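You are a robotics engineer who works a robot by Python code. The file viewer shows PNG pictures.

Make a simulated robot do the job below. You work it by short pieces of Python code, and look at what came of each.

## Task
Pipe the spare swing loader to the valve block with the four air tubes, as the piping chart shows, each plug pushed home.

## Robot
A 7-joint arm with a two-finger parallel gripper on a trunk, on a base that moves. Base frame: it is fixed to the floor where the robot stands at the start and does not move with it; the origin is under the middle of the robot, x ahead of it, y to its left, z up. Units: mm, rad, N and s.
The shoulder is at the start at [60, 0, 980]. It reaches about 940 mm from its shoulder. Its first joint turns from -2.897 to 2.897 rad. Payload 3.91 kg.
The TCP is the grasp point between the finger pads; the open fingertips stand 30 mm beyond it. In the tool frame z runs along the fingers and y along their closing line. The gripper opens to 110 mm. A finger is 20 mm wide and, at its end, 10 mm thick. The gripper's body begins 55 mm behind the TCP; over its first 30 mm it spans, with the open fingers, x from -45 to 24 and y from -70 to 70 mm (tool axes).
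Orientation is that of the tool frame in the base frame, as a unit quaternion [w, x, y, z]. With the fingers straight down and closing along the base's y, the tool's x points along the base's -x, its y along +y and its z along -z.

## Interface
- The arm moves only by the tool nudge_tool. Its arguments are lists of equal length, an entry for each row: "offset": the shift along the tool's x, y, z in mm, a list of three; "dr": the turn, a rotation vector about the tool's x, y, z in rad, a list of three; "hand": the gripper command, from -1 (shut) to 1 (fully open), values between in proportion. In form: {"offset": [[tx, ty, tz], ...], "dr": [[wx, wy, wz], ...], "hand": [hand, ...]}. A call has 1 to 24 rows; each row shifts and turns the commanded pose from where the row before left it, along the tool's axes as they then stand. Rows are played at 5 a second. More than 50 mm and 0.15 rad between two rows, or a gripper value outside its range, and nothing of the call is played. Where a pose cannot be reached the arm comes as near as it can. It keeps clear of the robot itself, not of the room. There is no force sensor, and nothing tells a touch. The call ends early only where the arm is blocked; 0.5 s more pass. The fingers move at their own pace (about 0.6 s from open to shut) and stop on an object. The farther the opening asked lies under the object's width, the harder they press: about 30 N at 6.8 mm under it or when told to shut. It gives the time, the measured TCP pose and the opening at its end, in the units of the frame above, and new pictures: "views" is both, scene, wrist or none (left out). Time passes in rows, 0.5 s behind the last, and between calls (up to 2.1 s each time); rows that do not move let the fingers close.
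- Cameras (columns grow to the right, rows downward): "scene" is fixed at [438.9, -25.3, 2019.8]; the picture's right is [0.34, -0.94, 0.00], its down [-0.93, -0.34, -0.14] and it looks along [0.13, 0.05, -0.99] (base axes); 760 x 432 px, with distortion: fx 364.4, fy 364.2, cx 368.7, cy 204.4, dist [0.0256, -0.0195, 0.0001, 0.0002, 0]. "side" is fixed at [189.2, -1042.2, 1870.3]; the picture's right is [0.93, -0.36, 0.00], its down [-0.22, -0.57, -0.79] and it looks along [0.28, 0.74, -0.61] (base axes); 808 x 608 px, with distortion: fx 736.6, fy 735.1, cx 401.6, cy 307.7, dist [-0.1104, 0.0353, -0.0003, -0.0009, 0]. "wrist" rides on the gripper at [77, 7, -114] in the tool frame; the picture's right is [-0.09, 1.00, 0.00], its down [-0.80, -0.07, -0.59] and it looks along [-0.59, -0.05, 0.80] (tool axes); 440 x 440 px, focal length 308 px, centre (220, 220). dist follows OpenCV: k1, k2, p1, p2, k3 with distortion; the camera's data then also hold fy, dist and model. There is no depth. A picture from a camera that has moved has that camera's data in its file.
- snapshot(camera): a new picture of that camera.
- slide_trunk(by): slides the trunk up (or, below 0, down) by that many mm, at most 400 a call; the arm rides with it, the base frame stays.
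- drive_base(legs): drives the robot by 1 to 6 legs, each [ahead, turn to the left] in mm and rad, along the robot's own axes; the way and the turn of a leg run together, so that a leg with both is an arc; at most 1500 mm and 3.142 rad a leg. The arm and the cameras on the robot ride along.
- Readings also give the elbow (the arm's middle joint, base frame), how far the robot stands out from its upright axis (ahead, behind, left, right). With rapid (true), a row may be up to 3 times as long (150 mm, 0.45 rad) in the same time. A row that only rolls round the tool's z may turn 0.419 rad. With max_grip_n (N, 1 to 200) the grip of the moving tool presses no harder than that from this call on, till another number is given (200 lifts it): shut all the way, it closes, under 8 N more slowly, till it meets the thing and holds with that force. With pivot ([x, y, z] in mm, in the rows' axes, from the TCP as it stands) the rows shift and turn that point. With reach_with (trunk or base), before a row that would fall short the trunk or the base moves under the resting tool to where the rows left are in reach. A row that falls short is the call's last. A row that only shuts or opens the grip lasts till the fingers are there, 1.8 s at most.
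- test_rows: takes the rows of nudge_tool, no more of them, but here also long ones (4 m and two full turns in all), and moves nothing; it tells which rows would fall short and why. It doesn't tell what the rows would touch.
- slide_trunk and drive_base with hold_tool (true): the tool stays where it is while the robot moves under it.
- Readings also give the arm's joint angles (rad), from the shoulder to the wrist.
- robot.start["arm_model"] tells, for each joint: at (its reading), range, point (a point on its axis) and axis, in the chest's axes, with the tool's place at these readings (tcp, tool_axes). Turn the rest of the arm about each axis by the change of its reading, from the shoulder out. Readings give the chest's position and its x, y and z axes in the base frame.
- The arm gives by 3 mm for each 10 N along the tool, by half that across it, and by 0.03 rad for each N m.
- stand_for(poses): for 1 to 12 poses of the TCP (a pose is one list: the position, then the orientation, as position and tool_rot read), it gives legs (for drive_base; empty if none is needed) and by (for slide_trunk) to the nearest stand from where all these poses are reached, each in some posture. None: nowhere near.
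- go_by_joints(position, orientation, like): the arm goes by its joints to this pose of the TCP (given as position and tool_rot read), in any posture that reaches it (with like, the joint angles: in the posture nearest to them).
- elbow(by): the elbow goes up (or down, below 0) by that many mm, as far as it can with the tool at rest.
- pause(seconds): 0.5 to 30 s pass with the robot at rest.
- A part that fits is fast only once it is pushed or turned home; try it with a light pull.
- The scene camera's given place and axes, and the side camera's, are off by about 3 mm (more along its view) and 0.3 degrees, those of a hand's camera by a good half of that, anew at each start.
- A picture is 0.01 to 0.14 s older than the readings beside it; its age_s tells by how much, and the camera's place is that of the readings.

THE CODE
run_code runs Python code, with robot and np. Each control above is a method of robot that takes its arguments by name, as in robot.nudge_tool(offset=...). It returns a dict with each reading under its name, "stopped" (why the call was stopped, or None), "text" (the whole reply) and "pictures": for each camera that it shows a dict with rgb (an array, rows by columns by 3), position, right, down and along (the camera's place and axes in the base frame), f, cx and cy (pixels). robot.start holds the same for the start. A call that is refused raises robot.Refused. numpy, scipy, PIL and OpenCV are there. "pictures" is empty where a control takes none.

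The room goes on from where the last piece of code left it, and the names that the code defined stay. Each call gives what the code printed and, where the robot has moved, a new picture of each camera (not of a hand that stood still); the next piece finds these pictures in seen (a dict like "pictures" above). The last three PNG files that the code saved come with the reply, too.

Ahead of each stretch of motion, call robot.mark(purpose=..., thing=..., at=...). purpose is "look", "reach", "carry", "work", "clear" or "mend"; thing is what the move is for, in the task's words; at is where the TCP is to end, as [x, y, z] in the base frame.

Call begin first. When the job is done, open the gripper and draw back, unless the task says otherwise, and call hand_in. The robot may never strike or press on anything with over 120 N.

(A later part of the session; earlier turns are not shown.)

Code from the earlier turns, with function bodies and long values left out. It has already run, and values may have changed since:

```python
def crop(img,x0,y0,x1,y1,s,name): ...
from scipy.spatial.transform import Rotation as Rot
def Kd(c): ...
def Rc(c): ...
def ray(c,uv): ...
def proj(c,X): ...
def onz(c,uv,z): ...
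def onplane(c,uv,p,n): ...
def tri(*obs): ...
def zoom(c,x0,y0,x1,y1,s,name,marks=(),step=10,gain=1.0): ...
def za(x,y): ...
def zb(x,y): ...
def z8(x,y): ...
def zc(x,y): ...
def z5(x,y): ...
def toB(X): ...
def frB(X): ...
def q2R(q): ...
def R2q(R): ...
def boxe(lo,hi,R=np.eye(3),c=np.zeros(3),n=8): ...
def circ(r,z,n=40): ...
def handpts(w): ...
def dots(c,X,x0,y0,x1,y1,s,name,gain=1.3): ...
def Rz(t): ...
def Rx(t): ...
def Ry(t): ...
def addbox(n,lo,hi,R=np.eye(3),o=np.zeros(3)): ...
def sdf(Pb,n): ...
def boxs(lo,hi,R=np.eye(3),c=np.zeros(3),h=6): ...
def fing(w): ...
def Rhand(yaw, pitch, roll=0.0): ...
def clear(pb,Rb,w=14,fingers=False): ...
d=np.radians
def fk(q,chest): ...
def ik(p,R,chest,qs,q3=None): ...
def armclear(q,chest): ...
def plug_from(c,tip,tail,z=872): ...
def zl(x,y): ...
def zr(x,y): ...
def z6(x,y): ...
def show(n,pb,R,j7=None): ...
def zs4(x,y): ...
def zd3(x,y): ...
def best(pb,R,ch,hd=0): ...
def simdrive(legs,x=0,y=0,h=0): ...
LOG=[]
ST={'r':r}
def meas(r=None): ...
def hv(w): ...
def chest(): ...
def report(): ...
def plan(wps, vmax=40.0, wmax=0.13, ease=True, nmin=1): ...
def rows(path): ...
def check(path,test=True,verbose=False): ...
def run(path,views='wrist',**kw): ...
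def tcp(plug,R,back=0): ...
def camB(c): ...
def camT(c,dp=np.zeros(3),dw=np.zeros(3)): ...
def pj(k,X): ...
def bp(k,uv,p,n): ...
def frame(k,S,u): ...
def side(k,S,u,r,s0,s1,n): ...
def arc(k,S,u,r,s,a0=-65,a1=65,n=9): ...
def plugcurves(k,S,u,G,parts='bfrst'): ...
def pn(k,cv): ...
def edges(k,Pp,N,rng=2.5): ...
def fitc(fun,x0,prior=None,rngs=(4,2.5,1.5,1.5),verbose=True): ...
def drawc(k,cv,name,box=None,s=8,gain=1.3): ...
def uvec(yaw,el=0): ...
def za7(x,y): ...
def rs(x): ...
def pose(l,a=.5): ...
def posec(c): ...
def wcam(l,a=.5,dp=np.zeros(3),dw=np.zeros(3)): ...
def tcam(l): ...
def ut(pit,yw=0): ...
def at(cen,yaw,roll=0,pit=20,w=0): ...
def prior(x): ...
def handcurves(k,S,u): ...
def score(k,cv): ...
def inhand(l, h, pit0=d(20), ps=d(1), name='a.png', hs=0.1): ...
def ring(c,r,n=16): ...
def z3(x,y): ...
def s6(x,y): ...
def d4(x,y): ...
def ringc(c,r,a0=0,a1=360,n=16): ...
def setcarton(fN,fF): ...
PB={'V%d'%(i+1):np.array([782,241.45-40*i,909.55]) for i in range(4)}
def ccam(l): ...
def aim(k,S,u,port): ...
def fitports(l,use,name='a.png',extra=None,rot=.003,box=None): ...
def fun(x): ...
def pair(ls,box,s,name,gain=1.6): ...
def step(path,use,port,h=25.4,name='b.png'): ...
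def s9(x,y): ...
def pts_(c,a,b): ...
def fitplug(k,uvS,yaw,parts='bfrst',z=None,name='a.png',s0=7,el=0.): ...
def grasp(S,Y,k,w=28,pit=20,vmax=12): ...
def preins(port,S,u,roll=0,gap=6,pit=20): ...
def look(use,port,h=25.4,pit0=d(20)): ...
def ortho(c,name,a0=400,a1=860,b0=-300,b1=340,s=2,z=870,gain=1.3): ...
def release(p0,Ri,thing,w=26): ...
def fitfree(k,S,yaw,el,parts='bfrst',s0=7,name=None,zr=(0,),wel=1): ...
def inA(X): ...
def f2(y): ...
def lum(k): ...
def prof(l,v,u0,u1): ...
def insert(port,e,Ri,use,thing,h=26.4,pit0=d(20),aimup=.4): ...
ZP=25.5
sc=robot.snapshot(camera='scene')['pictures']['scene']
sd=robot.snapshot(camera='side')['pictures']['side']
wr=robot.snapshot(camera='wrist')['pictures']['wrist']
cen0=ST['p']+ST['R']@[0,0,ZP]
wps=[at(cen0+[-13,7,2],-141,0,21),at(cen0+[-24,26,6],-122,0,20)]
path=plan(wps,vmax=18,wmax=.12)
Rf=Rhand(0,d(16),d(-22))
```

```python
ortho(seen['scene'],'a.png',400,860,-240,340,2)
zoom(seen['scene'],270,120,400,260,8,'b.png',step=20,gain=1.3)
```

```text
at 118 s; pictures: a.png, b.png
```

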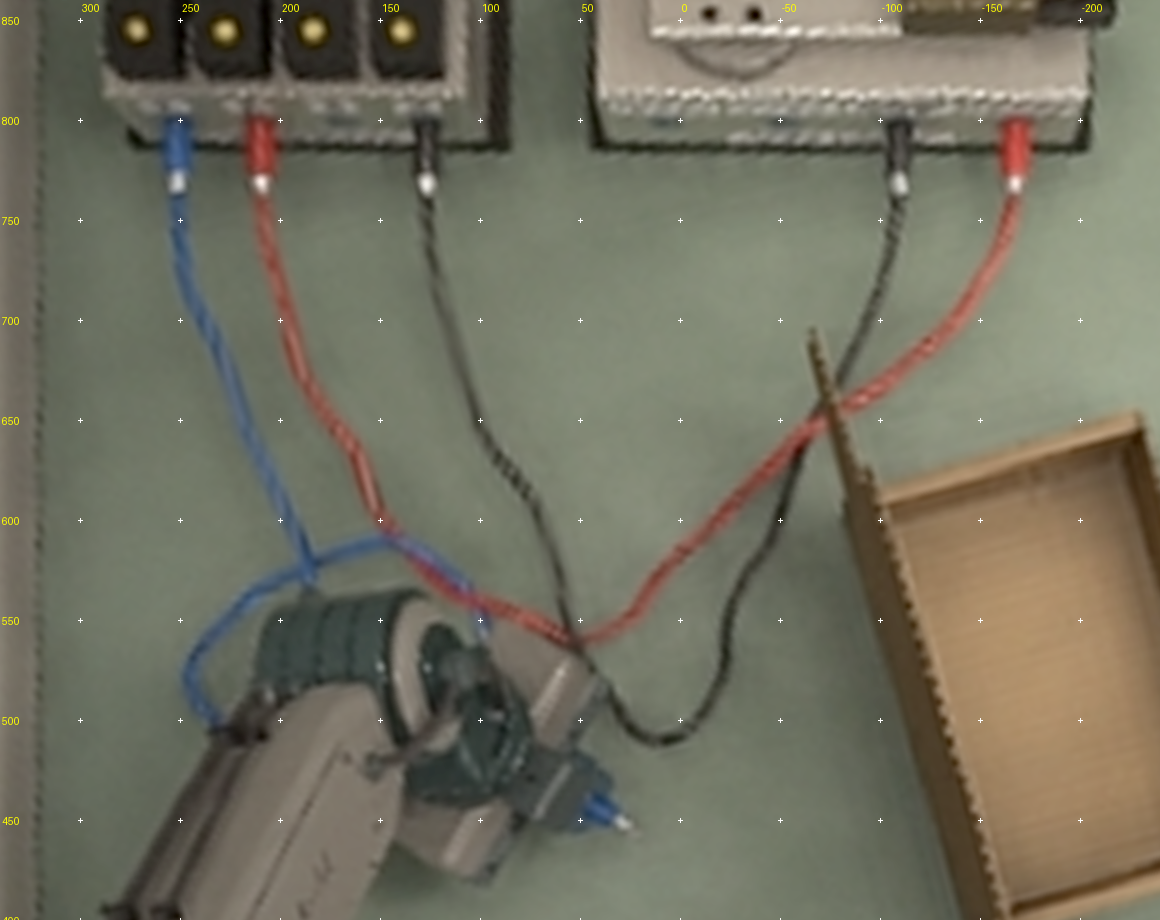

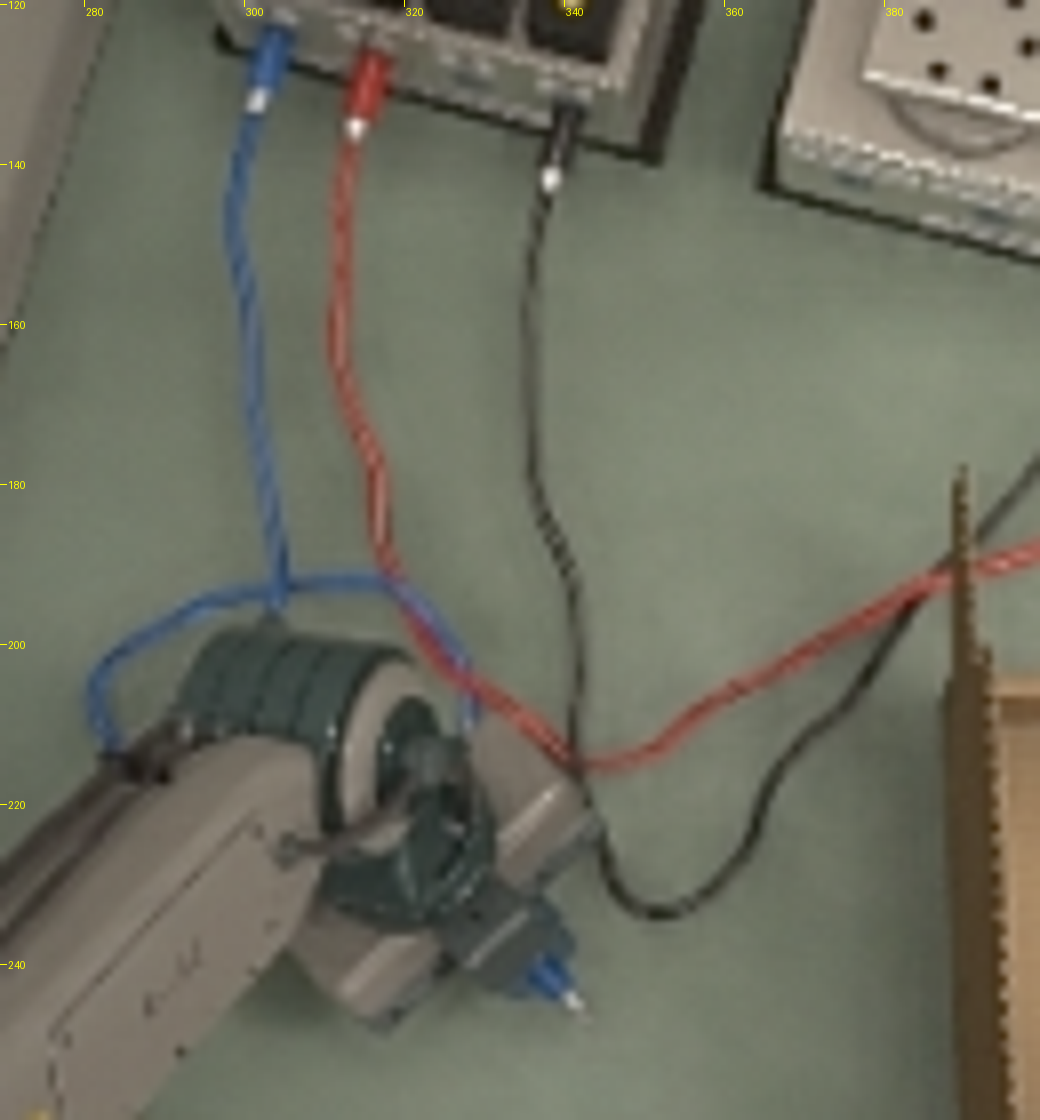

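```python
l=LOG[-1]
St,Ut=inhand(l,25.5,pit0=d(15.5),ps=d(3),hs=.5)
for rol in(-15,-20,-25,-30,-35):
  for pit in (14,16,18):
    p,R=preins('L2',St,Ut,rol,6,pit);print(rol,pit,p,clear(p,R,14,True),clear(p+[25,0,0],R,14,True),clear(p+[18.5,0,0]-R@[0,0,35],R,26,True),clear(p+[-30,10,5],R,14,True))
```

```text
rms 0.4 med 0.19
in hand S [-13.02  -0.01  28.91] h 24.63 pitch,yaw [18.2  -0.48] tip px [221.58 214.88]
-15 14 [742.95 -43.93 934.17] (np.float64(22.6), 'loader') (np.float64(-2.4), 'loader') (np.float64(12.6), 'loader') (np.float64(9.1), 'flaps')
-15 16 [742.07 -44.23 933.04] (np.float64(22.5), 'loader') (np.float64(-2.5), 'loader') (np.float64(13.7), 'loader') (np.float64(4.7), 'flaps')
-15 18 [741.23 -44.54 931.88] (np.float64(21.2), 'flaps') (np.float64(-2.5), 'loader') (np.float64(14.8), 'loader') (np.float64(0.4), 'flaps')
-20 14 [742.95 -41.78 933.48] (np.float64(22.6), 'loader') (np.float64(-2.4), 'loader') (np.float64(12.6), 'loader') (np.float64(14.2), 'flaps')
-20 16 [742.07 -42.18 932.38] (np.float64(22.5), 'loader') (np.float64(-2.5), 'loader') (np.float64(13.7), 'loader') (np.float64(10.3), 'flaps')
-20 18 [741.23 -42.59 931.26] (np.float64(22.5), 'loader') (np.float64(-2.5), 'loader') (np.float64(14.8), 'loader') (np.float64(6.6), 'flaps')
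-25 14 [742.95 -39.7  932.61] (np.float64(22.6), 'loader') (np.float64(-2.4), 'loader') (np.float64(12.6), 'loader') (np.float64(20.0), 'flaps')
-25 16 [742.07 -40.19 931.55] (np.float64(22.5), 'loader') (np.float64(-2.5), 'loader') (np.float64(13.7), 'loader') (np.float64(16.5), 'flaps')
-25 18 [741.23 -40.7  930.46] (np.float64(22.5), 'loader') (np.float64(-2.5), 'loader') (np.float64(14.8), 'loader') (np.float64(13.1), 'flaps')
-30 14 [742.95 -37.7  931.55] (np.float64(22.6), 'loader') (np.float64(-2.4), 'loader') (np.float64(12.6), 'loader') (np.float64(24.3), 'flaps')
-30 16 [742.07 -38.28 930.54] (np.float64(22.5), 'loader') (np.float64(-2.5), 'loader') (np.float64(13.7), 'loader') (np.float64(21.3), 'flaps')
-30 18 [741.23 -38.88 929.5 ] (np.float64(22.5), 'loader') (np.float64(-2.5), 'loader') (np.float64(14.8), 'loader') (np.float64(18.3), 'flaps')
-35 14 [742.95 -35.8  930.33] (np.float64(22.6), 'loader') (np.float64(-2.4), 'loader') (np.float64(12.6), 'loader') (np.float64(28.3), 'flaps')
-35 16 [742.07 -36.47 929.37] (np.float64(22.5), 'loader') (np.float64(-2.5), 'loader') (np.float64(13.7), 'loader') (np.float64(25.4), 'flaps')
-35 18 [741.23 -37.16 928.39] (np.float64(22.5), 'loader') (np.float64(-2.5), 'loader') (np.float64(14.8), 'loader') (np.float64(22.6), 'flaps')
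at 118 s; pictures: a.png
```

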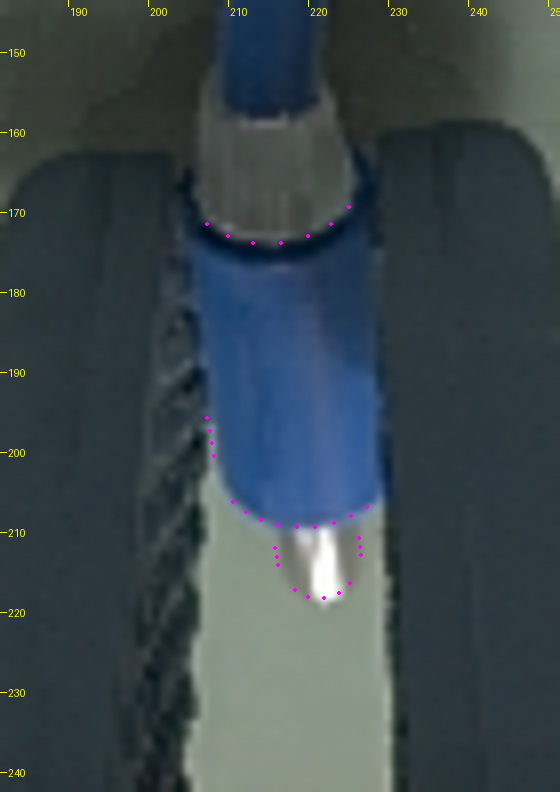

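```python
l=LOG[-1]
for h in (23,24,25,26,27,28):
    inhand(l,h,pit0=d(17),ps=d(6),hs=.02,name=None)
print('earlier')
for i,l in enumerate(LOG):
    if l['r'].get('grip_width',99)<13: print(i,l['r']['time_s'],l['p'].round(1),l['r']['grip_width'],end=' | ')
```

```text
rms 0.42 med 0.14
in hand S [-11.66   0.11  27.  ] h 23.00 pitch,yaw [18.95 -0.54] tip px [221.57 214.63]
rms 0.42 med 0.16
in hand S [-12.5    0.04  28.18] h 24.00 pitch,yaw [18.5 -0.5] tip px [221.58 214.77]
rms 0.43 med 0.16
in hand S [-13.32  -0.03  29.34] h 25.00 pitch,yaw [18.06 -0.45] tip px [221.6  214.91]
rms 0.44 med 0.15
in hand S [-14.13  -0.09  30.49] h 26.00 pitch,yaw [17.62 -0.4 ] tip px [221.62 215.03]
rms 0.45 med 0.13
in hand S [-14.93  -0.16  31.62] h 27.00 pitch,yaw [17.19 -0.35] tip px [221.64 215.15]
rms 0.46 med 0.12
in hand S [-15.72  -0.23  32.73] h 28.00 pitch,yaw [16.76 -0.31] tip px [221.65 215.27]
earlier
3 16.9 [ 761.4 -269.7  895.5] 10.9 | 4 18.4 [ 761.  -269.   892.3] 11.0 | 5 23.0 [706.3 117.3 958.1] 11.0 | 6 27.1 [738.  121.7 932.6] 11.0 | 7 28.1 [741.4 120.3 934.3] 11.0 | 8 32.1 [758.3 120.6 934. ] 11.7 | 9 32.8 [762.3 120.6 932.8] 11.6 | 10 33.3 [766.3 120.6 932.8] 11.6 | 11 34.3 [752.6 120.6 934.8] 11.6 | 13 38.7 [662.1 147.  892.3] 11.2 | 14 40.6 [738.3 201.6 933.5] 11.2 | 15 42.2 [750.9 202.6 935.7] 11.2 | 16 43.7 [766.9 202.6 934.7] 11.2 | 17 44.6 [753.5 202.6 935.9] 11.2 | 19 50.4 [775.7  59.7 893.9] 11.5 | 20 53.5 [629.6 229.2 981.7] 11.5 | 21 57.1 [745.2   8.3 906.7] 11.5 | 23 64.1 [746.4   9.4 892.1] 11.7 | 24 67.2 [ 736.6 -118.3  930.6] 11.7 | 25 68.4 [ 751.  -119.4  931.2] 11.6 | 26 69.8 [ 767.5 -118.9  930.3] 11.6 | 27 70.5 [ 754.2 -119.5  931.4] 11.6 | 29 77.0 [712.4  93.6 892.1] 11.6 | 30 80.7 [ 738.3 -174.6  930.2] 11.6 | 31 82.8 [ 751.4 -174.8  931.9] 11.6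 | 32 84.2 [ 767.9 -174.3  931.1] 11.6 | 33 85.1 [ 754.6 -174.9  932.1] 11.6 | 36 94.5 [450.  -32.  892.4] 11.5 | 39 98.0 [468.7  -1.1 893. ] 11.5 | 40 102.7 [735.3 242.4 932.7] 11.5 | 41 103.8 [739.8 243.6 937.8] 11.5 | 42 105.2 [748.7 243.4 936.7] 11.5 | 43 106.5 [765.2 243.4 935.7] 11.5 | 44 107.5 [751.9 243.4 936.9] 11.5 | 48 116.4 [489.3  29.9 893.1] 11.1 | 49 117.9 [461.9  58.5 899.3] 11.1 |
at 118 s; pictures: none, as the robot has not moved
```

```python
HH=26.2;St,Ut=inhand(LOG[-1],HH,pit0=d(17.5),name=None)
wps=[at([478,46,918],-102,0,19),at([535,36,945],-74,-5,18),at([605,24,945],-45,-14,17.5),at([680,2,925],-22,-24,17.5)]
path=plan(wps,vmax=32,wmax=.13);check(path,test=False)
r=run(path);LOG[-1]['m']=posec(LOG[-1]['c'])
zoom(LOG[-1]['c'],0,0,440,280,3,'a.png',step=20,gain=1.6)
```

```text
rms 0.44 med 0.15
in hand S [-14.26  -0.1   30.67] h 26.16 pitch,yaw [17.55 -0.39] tip px [221.63 215.05]
15 rows; hand (np.float64(49.9), 'flaps') 13 arm (104, 'lid') q end [-1.11  0.98 -0.68  1.63  0.08  0.8   0.81]
t 121.5 stopped None TCP(b) [675.41  15.02 946.3 ] err [-1.19  0.98 -0.92] rot err [-0.15  0.25 -0.1 ] w 11.0 q [-1.1   0.99 -0.68  1.63  0.08  0.8   0.81] chest z 1160.6 arm (104, 'lid')
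at 122 s; pictures: scene, wrist, side, a.png
```

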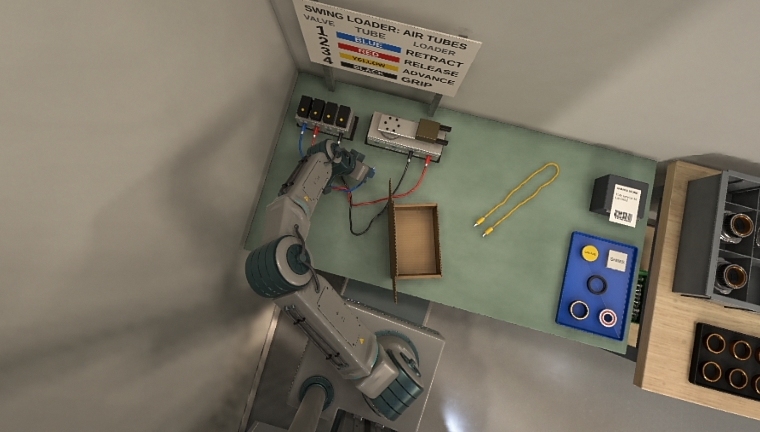

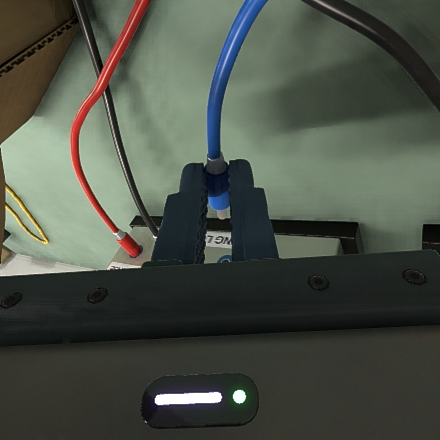

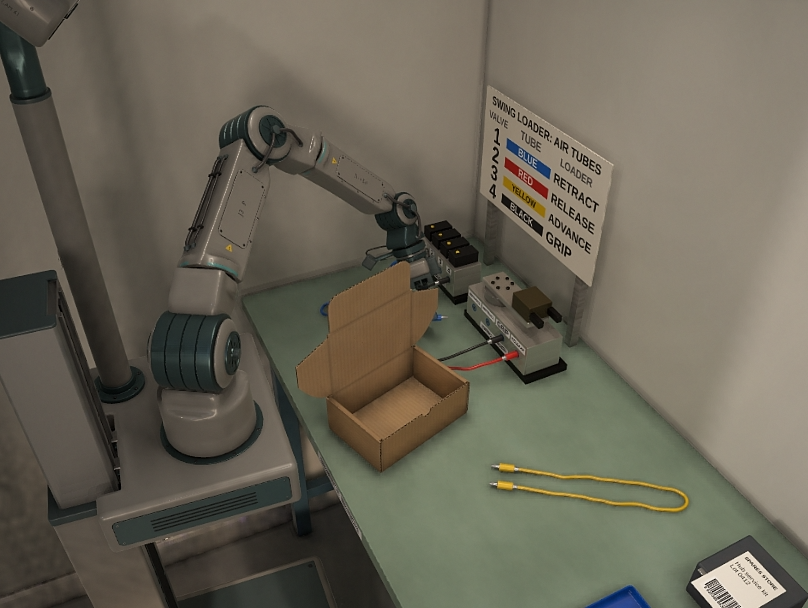

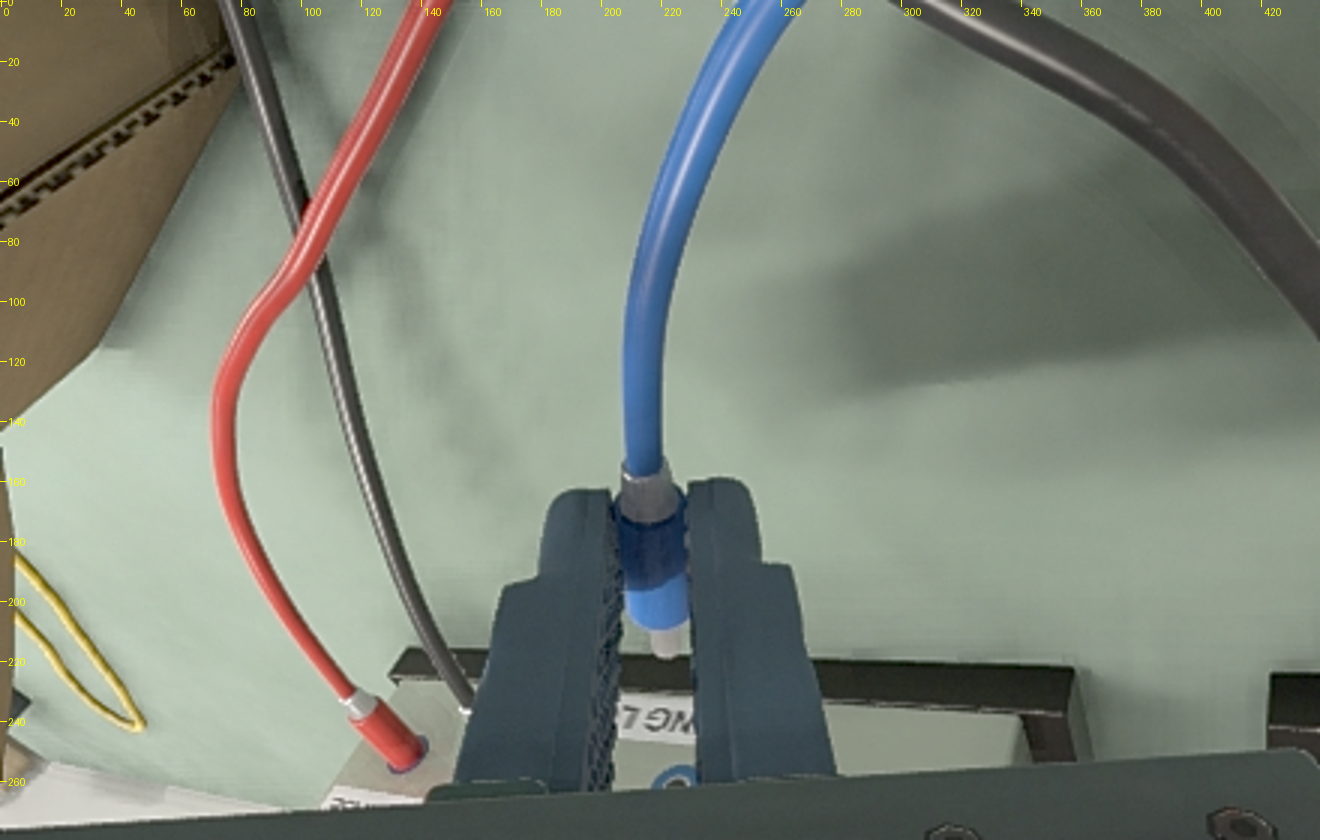

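```python
ortho(seen['scene'],'a.png',400,860,-240,340,2)
zoom(seen['side'],290,200,540,400,5,'b.png',step=20,gain=1.3)
inhand(LOG[-1],HH,pit0=d(17.5),name=None)
```

```text
rms 0.29 med 0.19
in hand S [-14.41  -0.11  30.54] h 26.18 pitch,yaw [16.81 -0.33] tip px [221.67 215.63]
at 122 s; pictures: a.png, b.png
```

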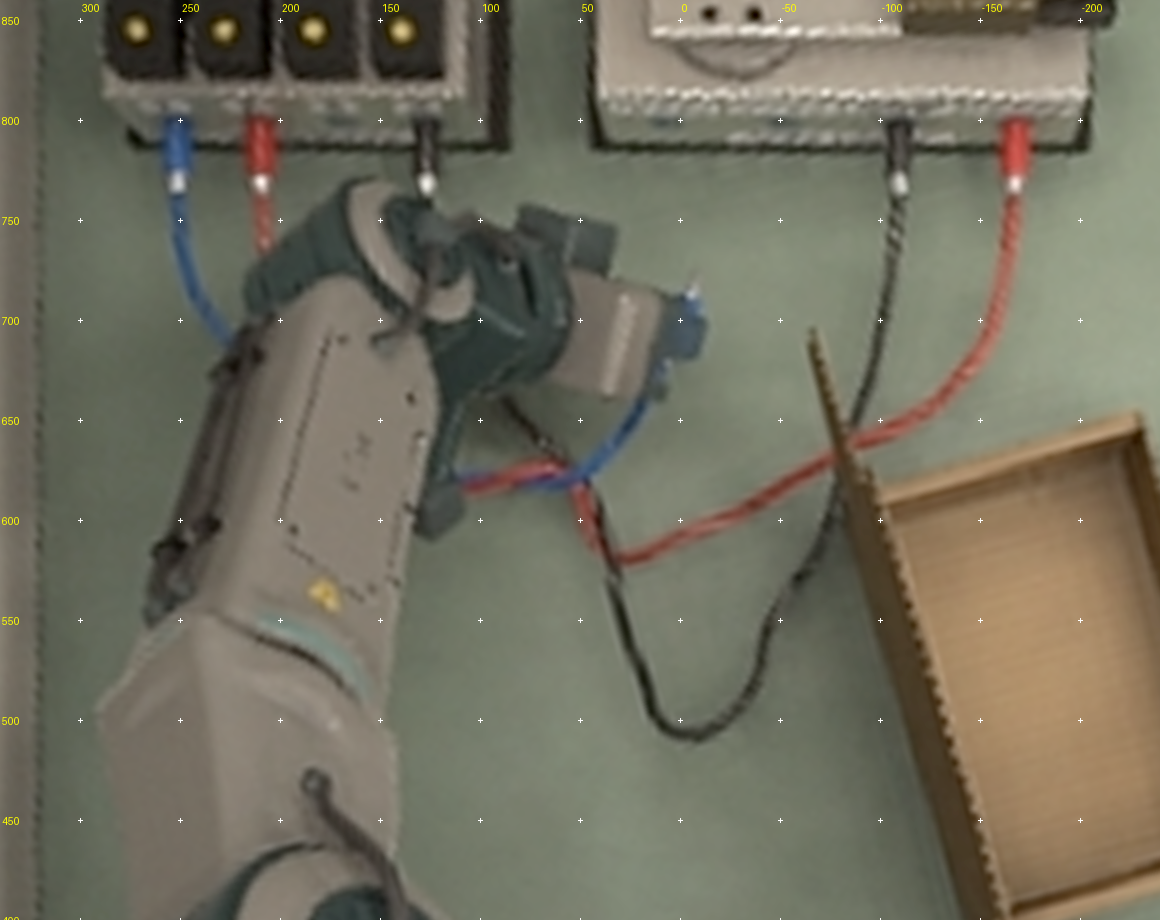

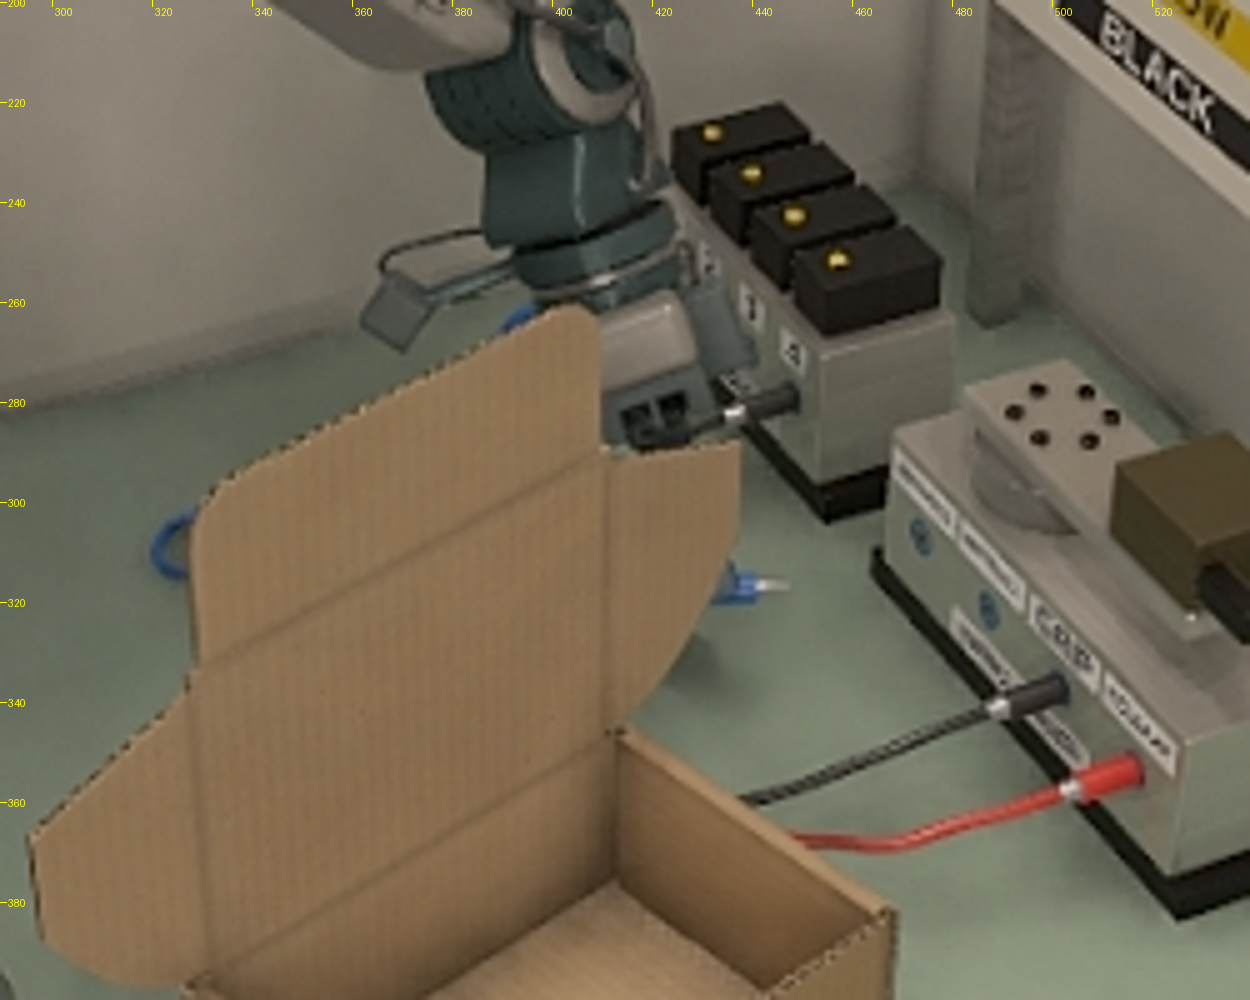

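```python
St,Ut=inhand(LOG[-1],HH,pit0=d(17),name=None)
p,Ri=preins('L2',St,Ut,-24,6,17)
wps=[at([722,-34,914],-8,-24,17),(p,Ri,0)]
path=plan(wps,vmax=20,wmax=.1);check(path,test=False)
r=run(path);l=LOG[-1];l['m']=posec(l['c'])
St,Ut=inhand(l,HH,pit0=d(17),name=None)
zoom(l['c'],60,100,380,280,4,'a.png',step=20,gain=1.6)
```

```text
rms 0.29 med 0.19
in hand S [-14.42  -0.11  30.54] h 26.19 pitch,yaw [16.81 -0.32] tip px [221.67 215.63]
6 rows; hand (np.float64(22.2), 'flaps') 2 arm (63, 'flaps') q end [-0.91  0.97 -0.59  1.65 -0.05  0.51  0.46]
t 123.9 stopped None TCP(b) [741.44 -41.57 931.7 ] err [ 1.6  -1.14 -0.21] rot err [ 0.23 -0.18 -0.01] w 11.6 q [-0.9   0.97 -0.59  1.65 -0.05  0.51  0.46] chest z 1160.6 arm (62, 'flaps')
rms 0.28 med 0.18
in hand S [-14.37  -0.05  30.51] h 26.16 pitch,yaw [16.83 -0.11] tip px [221.86 215.58]
at 124 s; pictures: scene, wrist, side, a.png
```

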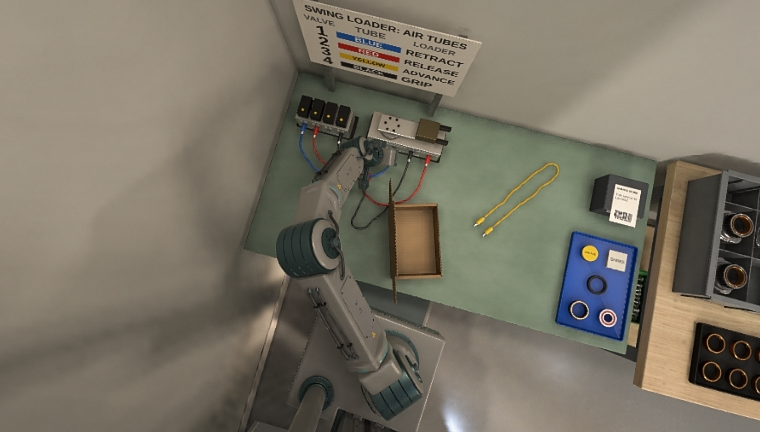

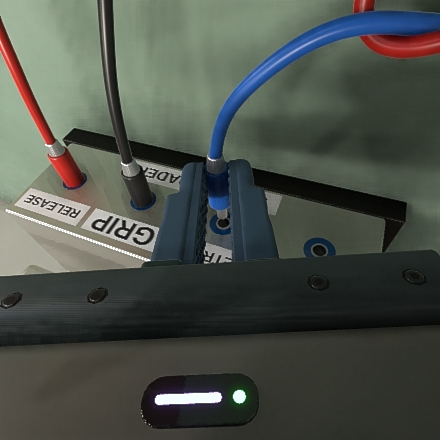

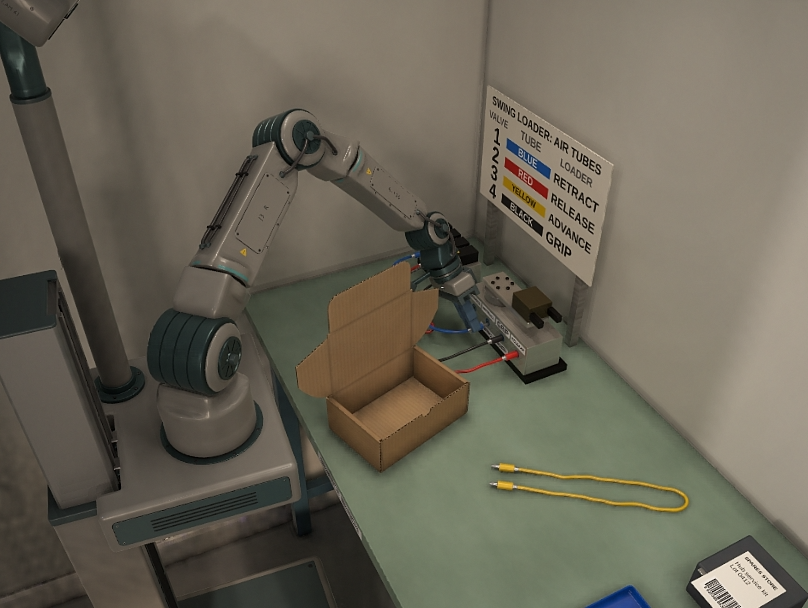

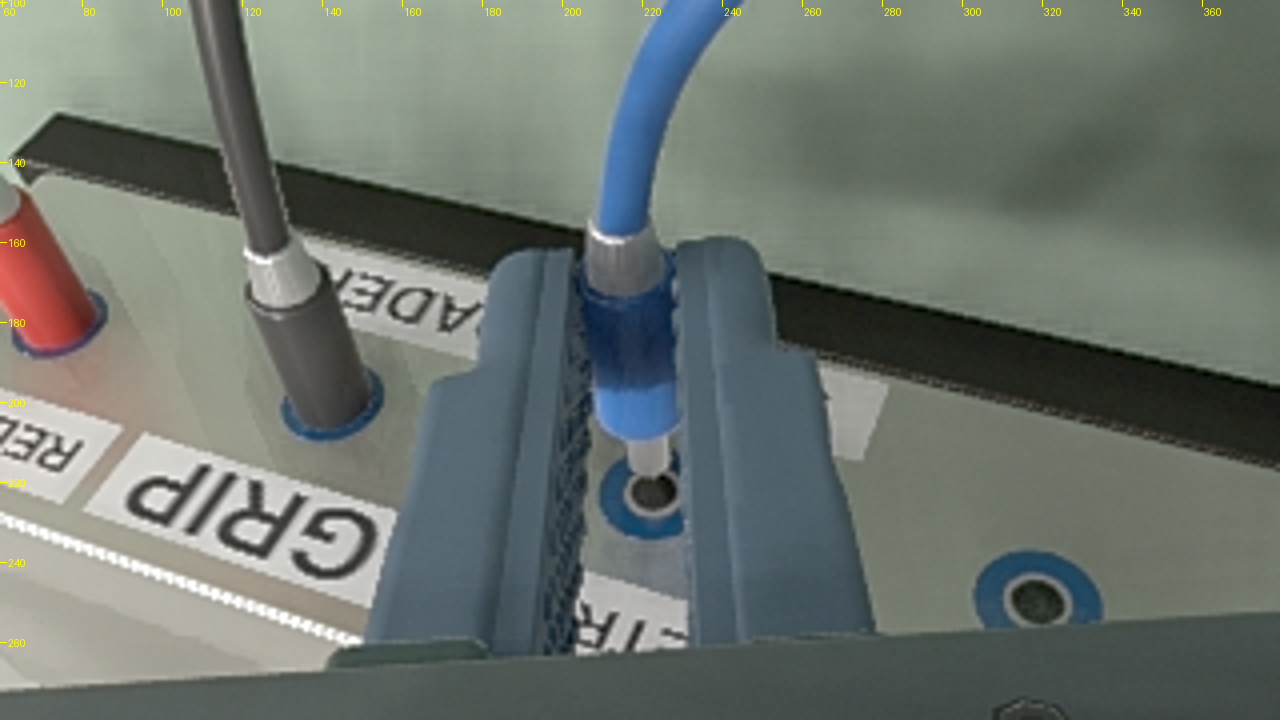

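```python
k=fitports(l,[('L2',-20,150),('L1',0,360),('L3',20,160)],name='a.png',box=(120,180,345,265))
e=aim(k,St,Ut,'L2')
```

```text
rms 0.19 med 0.1
hand shift [ 1.33 -1.14 -1.44] turn [ 0.05 -0.08  0.08] | read [ 0.78 -1.31  0.03] [ 0.25 -0.12  0.06]
tip-port [-4.68 -0.96 -1.43] axis yaw,elev [0.05 0.28]
at 124 s; pictures: a.png
```

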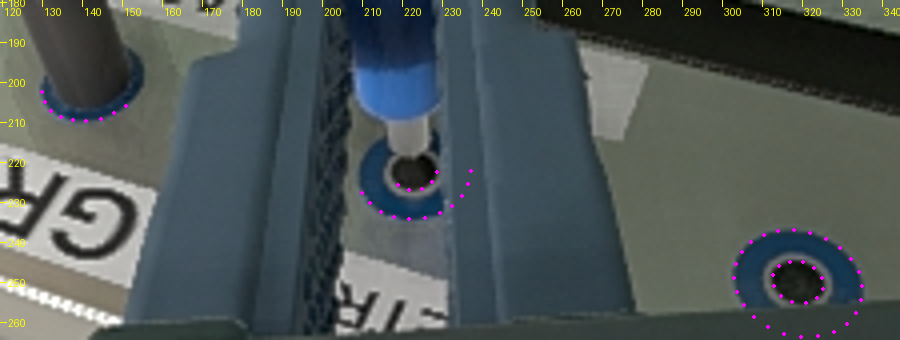

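```python
UL2=[('L2',60,165),('L1',165,375),('L3',20,160)]
k=fitports(l,UL2,name=None);e=aim(k,St,Ut,'L2')
UL2b=[('L1',165,375),('L3',20,160),('L4',20,160)]
p0,okk=insert('L2',e,Ri,UL2b,"blue tube's plug into RETRACT",h=HH,pit0=d(17),aimup=.4);print(okk)
zoom(LOG[-1]['c'],60,100,380,280,4,'a.png',step=20,gain=1.6)
```

```text
rms 0.16 med 0.13
hand shift [ 1.34 -1.16 -1.39] turn [ 0.08 -0.04  0.08] | read [ 0.78 -1.31  0.03] [ 0.25 -0.12  0.06]
tip-port [-4.69 -0.97 -1.42] axis yaw,elev [0.05 0.24]
t 125.2 stopped None TCP(b) [749.16 -38.35 934.1 ] err [-2.37  0.95  0.41] rot err [ 0.01  0.05 -0.09] w 11.7 q [-0.89  0.98 -0.58  1.61 -0.05  0.55  0.45] chest z 1160.2 arm (66, 'flaps')
rms 0.63 med 0.45
in hand S [-15.9    0.11  30.37] h 26.14 pitch,yaw [14.88  3.05] tip px [223.64 218.32]
rms 0.15 med 0.08
hand shift [-1.79 -0.26 -0.48] turn [-0.08  0.12 -0.12] | read [-2.83  0.16  0.84] [-0.04  0.07 -0.08]
   >>> shoulder-port [-8.25  1.29  1.64]
t 126.6 stopped None TCP(b) [756.59 -38.31 933.7 ] err [-11.43   1.4    0.92] rot err [-0.13  1.27 -0.51] w 11.8 q [-0.86  1.   -0.56  1.55 -0.04  0.59  0.44] chest z 1160.7 arm (72, 'flaps')
rms 0.48 med 0.15
in hand S [-15.3   -0.41  30.76] h 26.21 pitch,yaw [16.59  1.04] tip px [221.84 216.69]
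rms 0.19 med 0.09
hand shift [-10.83   0.3    0.82] turn [-0.23  1.45 -0.54] | read [-11.17   0.94   0.78] [-0.16  1.34 -0.51]
   >>> shoulder-port [-1.86  0.51  1.23]
NOT HOME
False
at 127 s; pictures: scene, wrist, side, b.png, a.png
```

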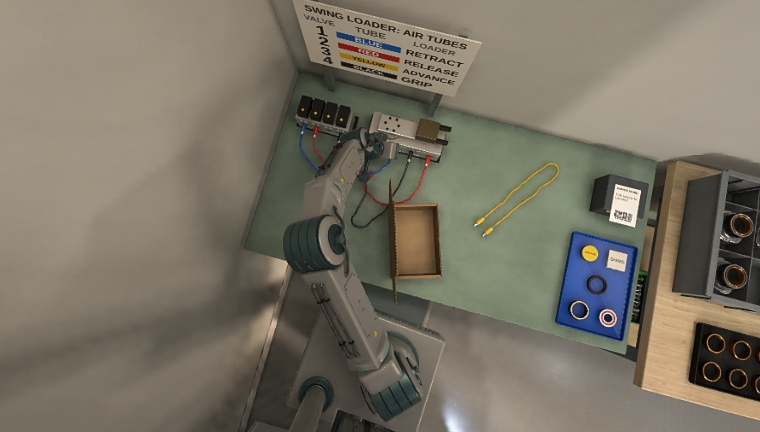

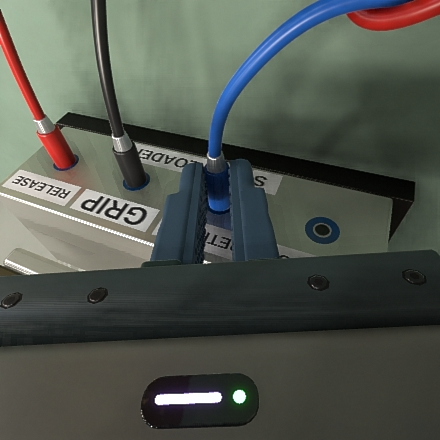

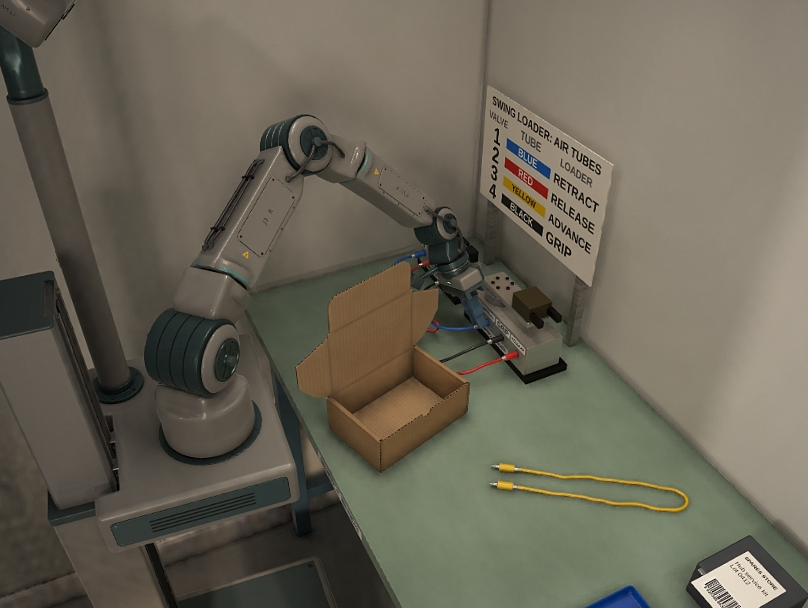

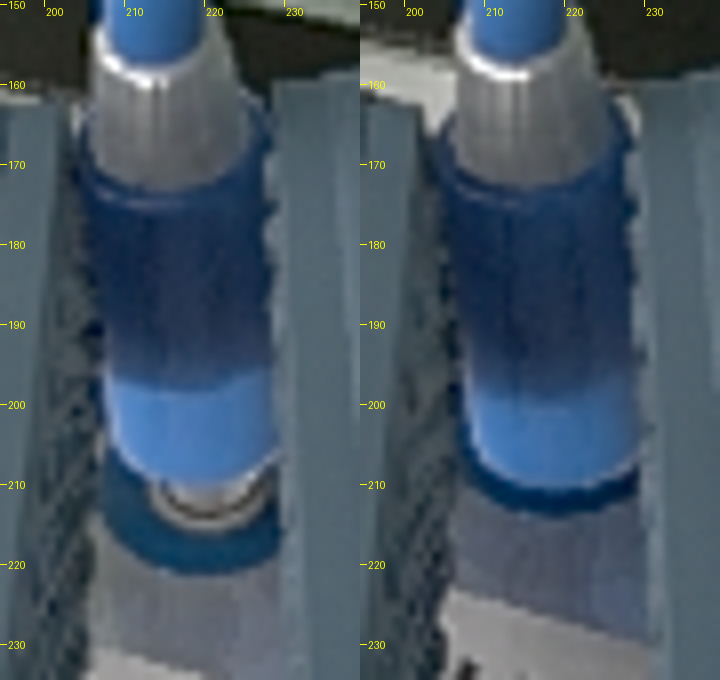

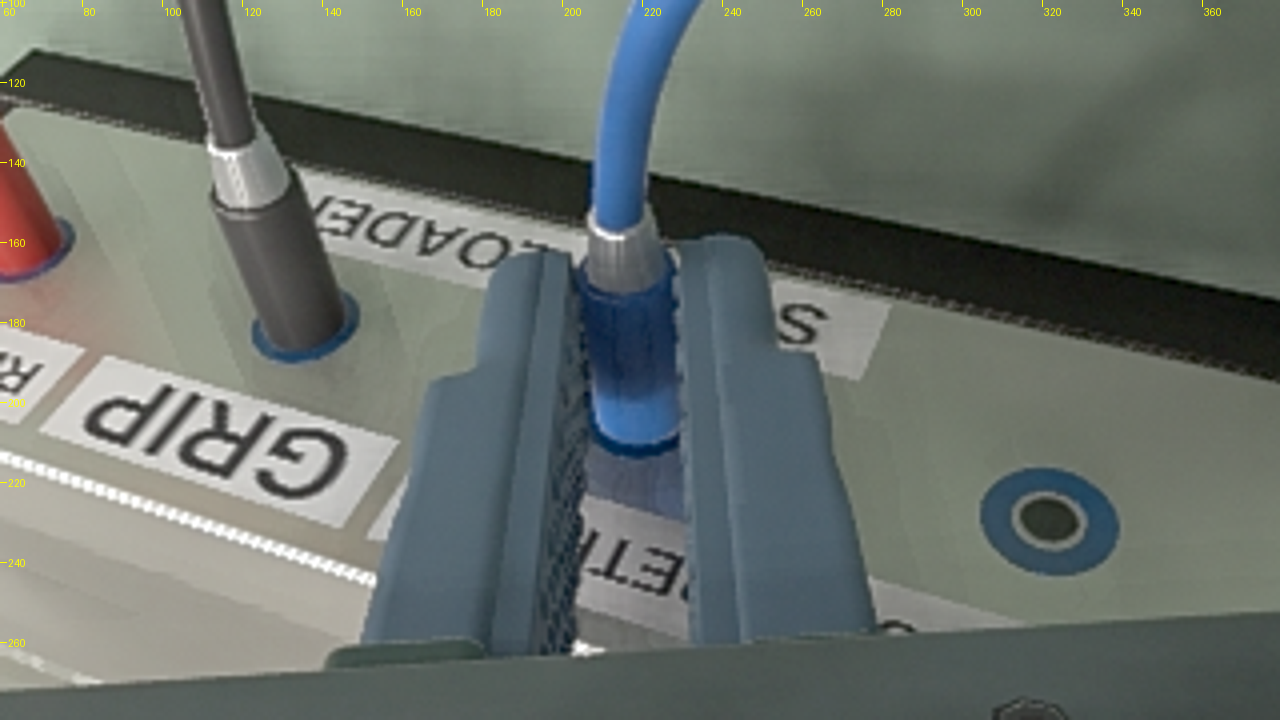

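```python
pair([LOG[i] for i in (16,26,32,43,-1)],(200,190,238,225),9,'a.png')
def vprof(l,x0,x1,y0,y1):
    a=l['c']['rgb'].astype(float)[y0:y1,x0:x1].mean(1);return a
for i in (26,32,43,-1):
    a=vprof(LOG[i],216,222,200,222);print(i);print(np.c_[np.arange(200,222),a.round()].T.astype(int))
```

```text
26
[[200 201 202 203 204 205 206 207 208 209 210 211 212 213 214 215 216 217 218 219 220 221]
 [ 27  27  26  27  26  26  26  25  23  21  20  13   2   1  20  30  32  32  33  33  33  34]
 [ 26  26  26  26  26  26  25  24  22  21  22  18  10  11  28  34  32  31  30  31  32  32]
 [ 26  25  24  26  25  25  25  24  22  21  24  24  21  24  39  38  31  29  28  28  29  30]]
32
[[200 201 202 203 204 205 206 207 208 209 210 211 212 213 214 215 216 217 218 219 220 221]
 [134 136 138 138 138 137 134 130 122  93  40  19  26  52  56  56  54  52  52  52  52  54]
 [ 27  26  26  25  25  24  22  21  26  23   4   4  13  30  28  28  28  26  27  28  28  27]
 [ 22  21  21  20  19  18  17  16  23  26  13  15  20  32  26  25  24  23  24  25  24  24]]
43
[[200 201 202 203 204 205 206 207 208 209 210 211 212 213 214 215 216 217 218 219 220 221]
 [ 14  17  21  22  21  20  21  21  20  19  17  17  22  13   0   0   5  28  27  26  25  24]
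 [ 32  40  48  50  50  51  52  53  53  53  50  49  50  34   9   8  12  34  33  33  32  31]
 [ 62  77  90  96  98  99 101 102 102 101  99  95  92  67  32  24  24  46  46  47  47  46]]
-1
[[200 201 202 203 204 205 206 207 208 209 210 211 212 213 214 215 216 217 218 219 220 221]
 [ 21  29  26  27  26  26  26  26  25  28  31   3   0   0  14  33  33  32  33  34  34  34]
 [ 48  62  62  64  64  65  65  66  64  64  62  22  11  12  27  44  41  39  40  40  40  40]
 [ 91 112 118 122 123 125 126 126 123 119 107  54  34  32  46  60  55  52  53  53  53  52]]
at 127 s; pictures: a.png
```

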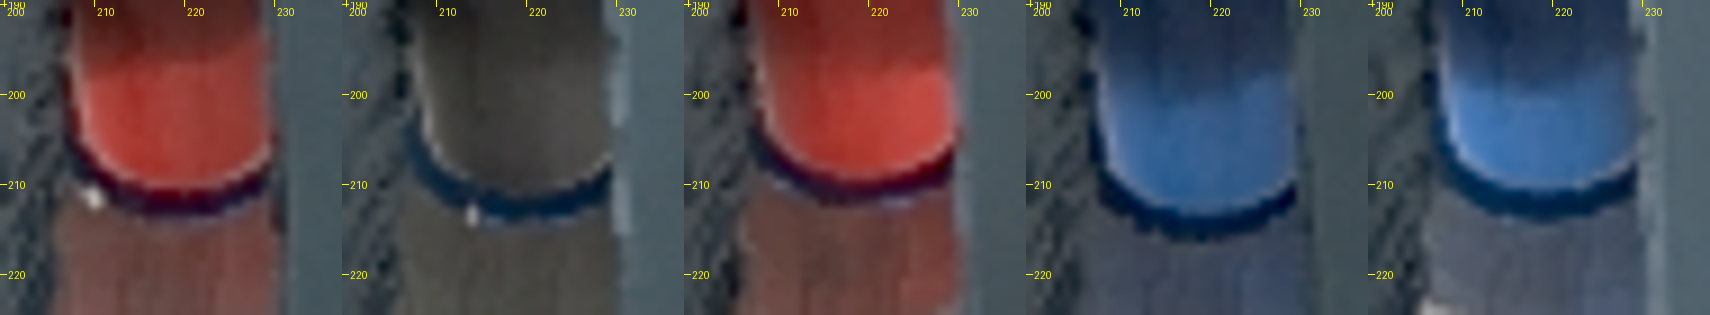

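```python
up=Ri@[0,0,-1];up[0]=0;up/=np.linalg.norm(up)
robot.mark(purpose="work",thing="blue tube's plug in RETRACT, light pull",at=frB(p0+[10,0,0]).round().tolist())
run([(p0+[s,0,0]-z*up,Ri,0) for s,z in ((17.5,.7),(13.0,.5),(9.7,.3))])
e3=look(UL2b,'L2',27.3,d(17));pair(LOG[-2:],(195,180,240,235),9,'b.png')
a=vprof(LOG[-1],216,222,200,222);print(np.c_[np.arange(200,222),a.round()].T.astype(int))
```

```text
t 127.4 stopped None TCP(b) [755.89 -39.45 933.4 ] err [ 1.66 -0.03 -0.02] rot err [ 0.03  0.13 -0.23] w 11.7 q [-0.88  0.99 -0.57  1.59 -0.05  0.56  0.45] chest z 1161.0 arm (69, 'flaps')
rms 0.58 med 0.21
in hand S [-16.17  -0.34  31.89] h 27.27 pitch,yaw [15.94  1.65] tip px [222.31 216.93]
rms 0.19 med 0.11
hand shift [ 2.39 -0.3  -0.46] turn [-0.03  0.28 -0.19] | read [ 1.28 -0.36  0.61] [ 0.08  0.16 -0.22]
   >>> shoulder-port [-0.75  0.14  0.24]
[[200 201 202 203 204 205 206 207 208 209 210 211 212 213 214 215 216 217 218 219 220 221]
 [ 32  30  30  31  31  30  31  30  30  31  34   4   0   1   4  34  39  38  38  39  39  38]
 [ 67  68  68  70  71  71  72  72  71  70  66  25  14  16  17  43  46  44  44  45  45  45]
 [121 127 128 131 133 134 135 135 134 128 114  58  38  35  36  59  60  57  57  58  58  57]]
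at 127 s; pictures: scene, wrist, side, b.png
```

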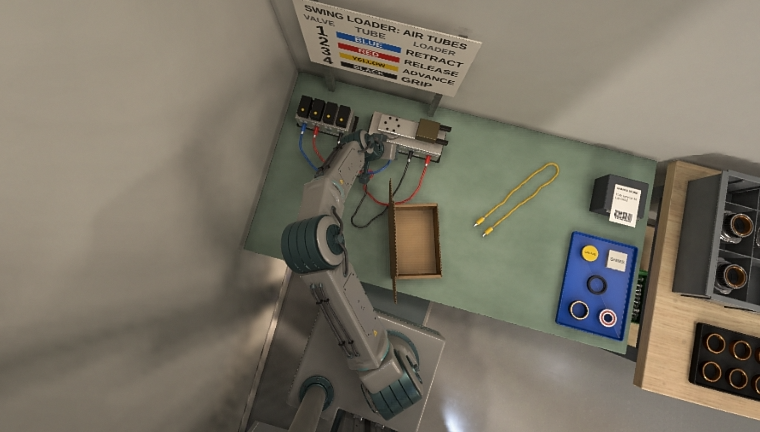

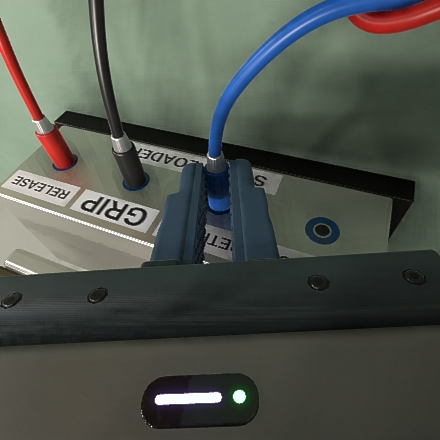

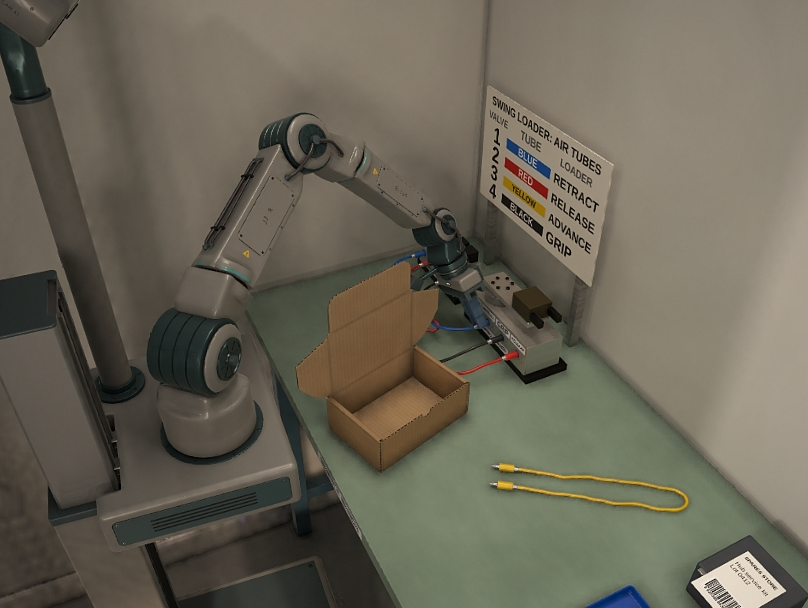

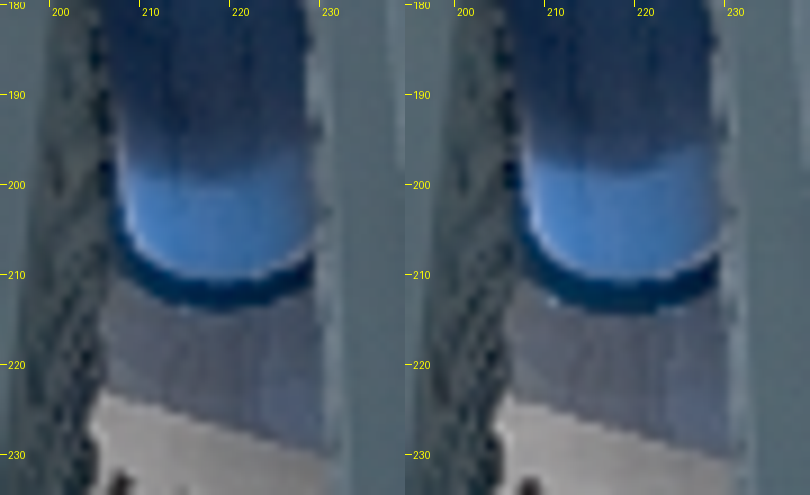

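```python
for i in (16,17,26,27,32,33,43,44,-2,-1):
    l_=LOG[i];a=vprof(l_,216,222,206,220);pm,Rm=meas(l_['r']);print(i,'lag',(pm-l_['p']).round(2),'rot',np.degrees(Rot.from_matrix(Rm@l_['R'].T).as_rotvec()).round(2));print('   ',a.sum(1).round().astype(int))
pair([LOG[i] for i in (17,27,33,44,-1)],(200,190,238,225),9,'a.png')
```

```text
16 lag [-10.94  -1.21   0.58] rot [-0.54  1.48 -0.32]
    [172 169 163 165 167  54  29  33  97 122 120 110 113 113]
17 lag [ 1.22 -0.5  -0.62] rot [ 0.15 -0.2  -0.06]
    [162 158 153 155 137  45  34  38 107 113 112 104 105 105]
26 lag [-12.62  -0.43   0.95] rot [0.22 1.01 0.73]
    [ 76  73  68  63  65  55  34  35  86 102  95  92  91  93]
27 lag [1.51 0.5  0.71] rot [ 0.05 -0.17  0.27]
    [ 76  76  73  68  65  94  41  33  48 126  98  93  93  91]
32 lag [-9.82 -0.77  0.23] rot [0.07 0.77 0.76]
    [173 167 171 142  58  38  60 114 109 110 106 101 102 104]
33 lag [ 2.34  0.53 -0.01] rot [-0.05 -0.24  0.12]
    [182 177 175 185  70  45  52 135 116 117 116 109 111 112]
43 lag [-9.01  0.03 -1.13] rot [-0.62  0.76 -0.21]
    [174 176 176 173 166 161 164 114  41  32  42 107 106 105]
44 lag [ 3.86 -0.33 -2.83] rot [-0.35 -0.19 -0.04]
    [180 183 181 178 173 168 168 129  43  34  40 104 107 110]
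-2 lag [-11.43   1.4    0.92] rot [-0.13  1.27 -0.51]
    [217 218 212 211 200  79  44  45  86 137 129 123 126 126]
-1 lag [ 1.66 -0.03 -0.02] rot [ 0.03  0.13 -0.23]
    [238 238 235 229 214  87  52  52  57 137 145 139 140 142]
at 127 s; pictures: a.png
```

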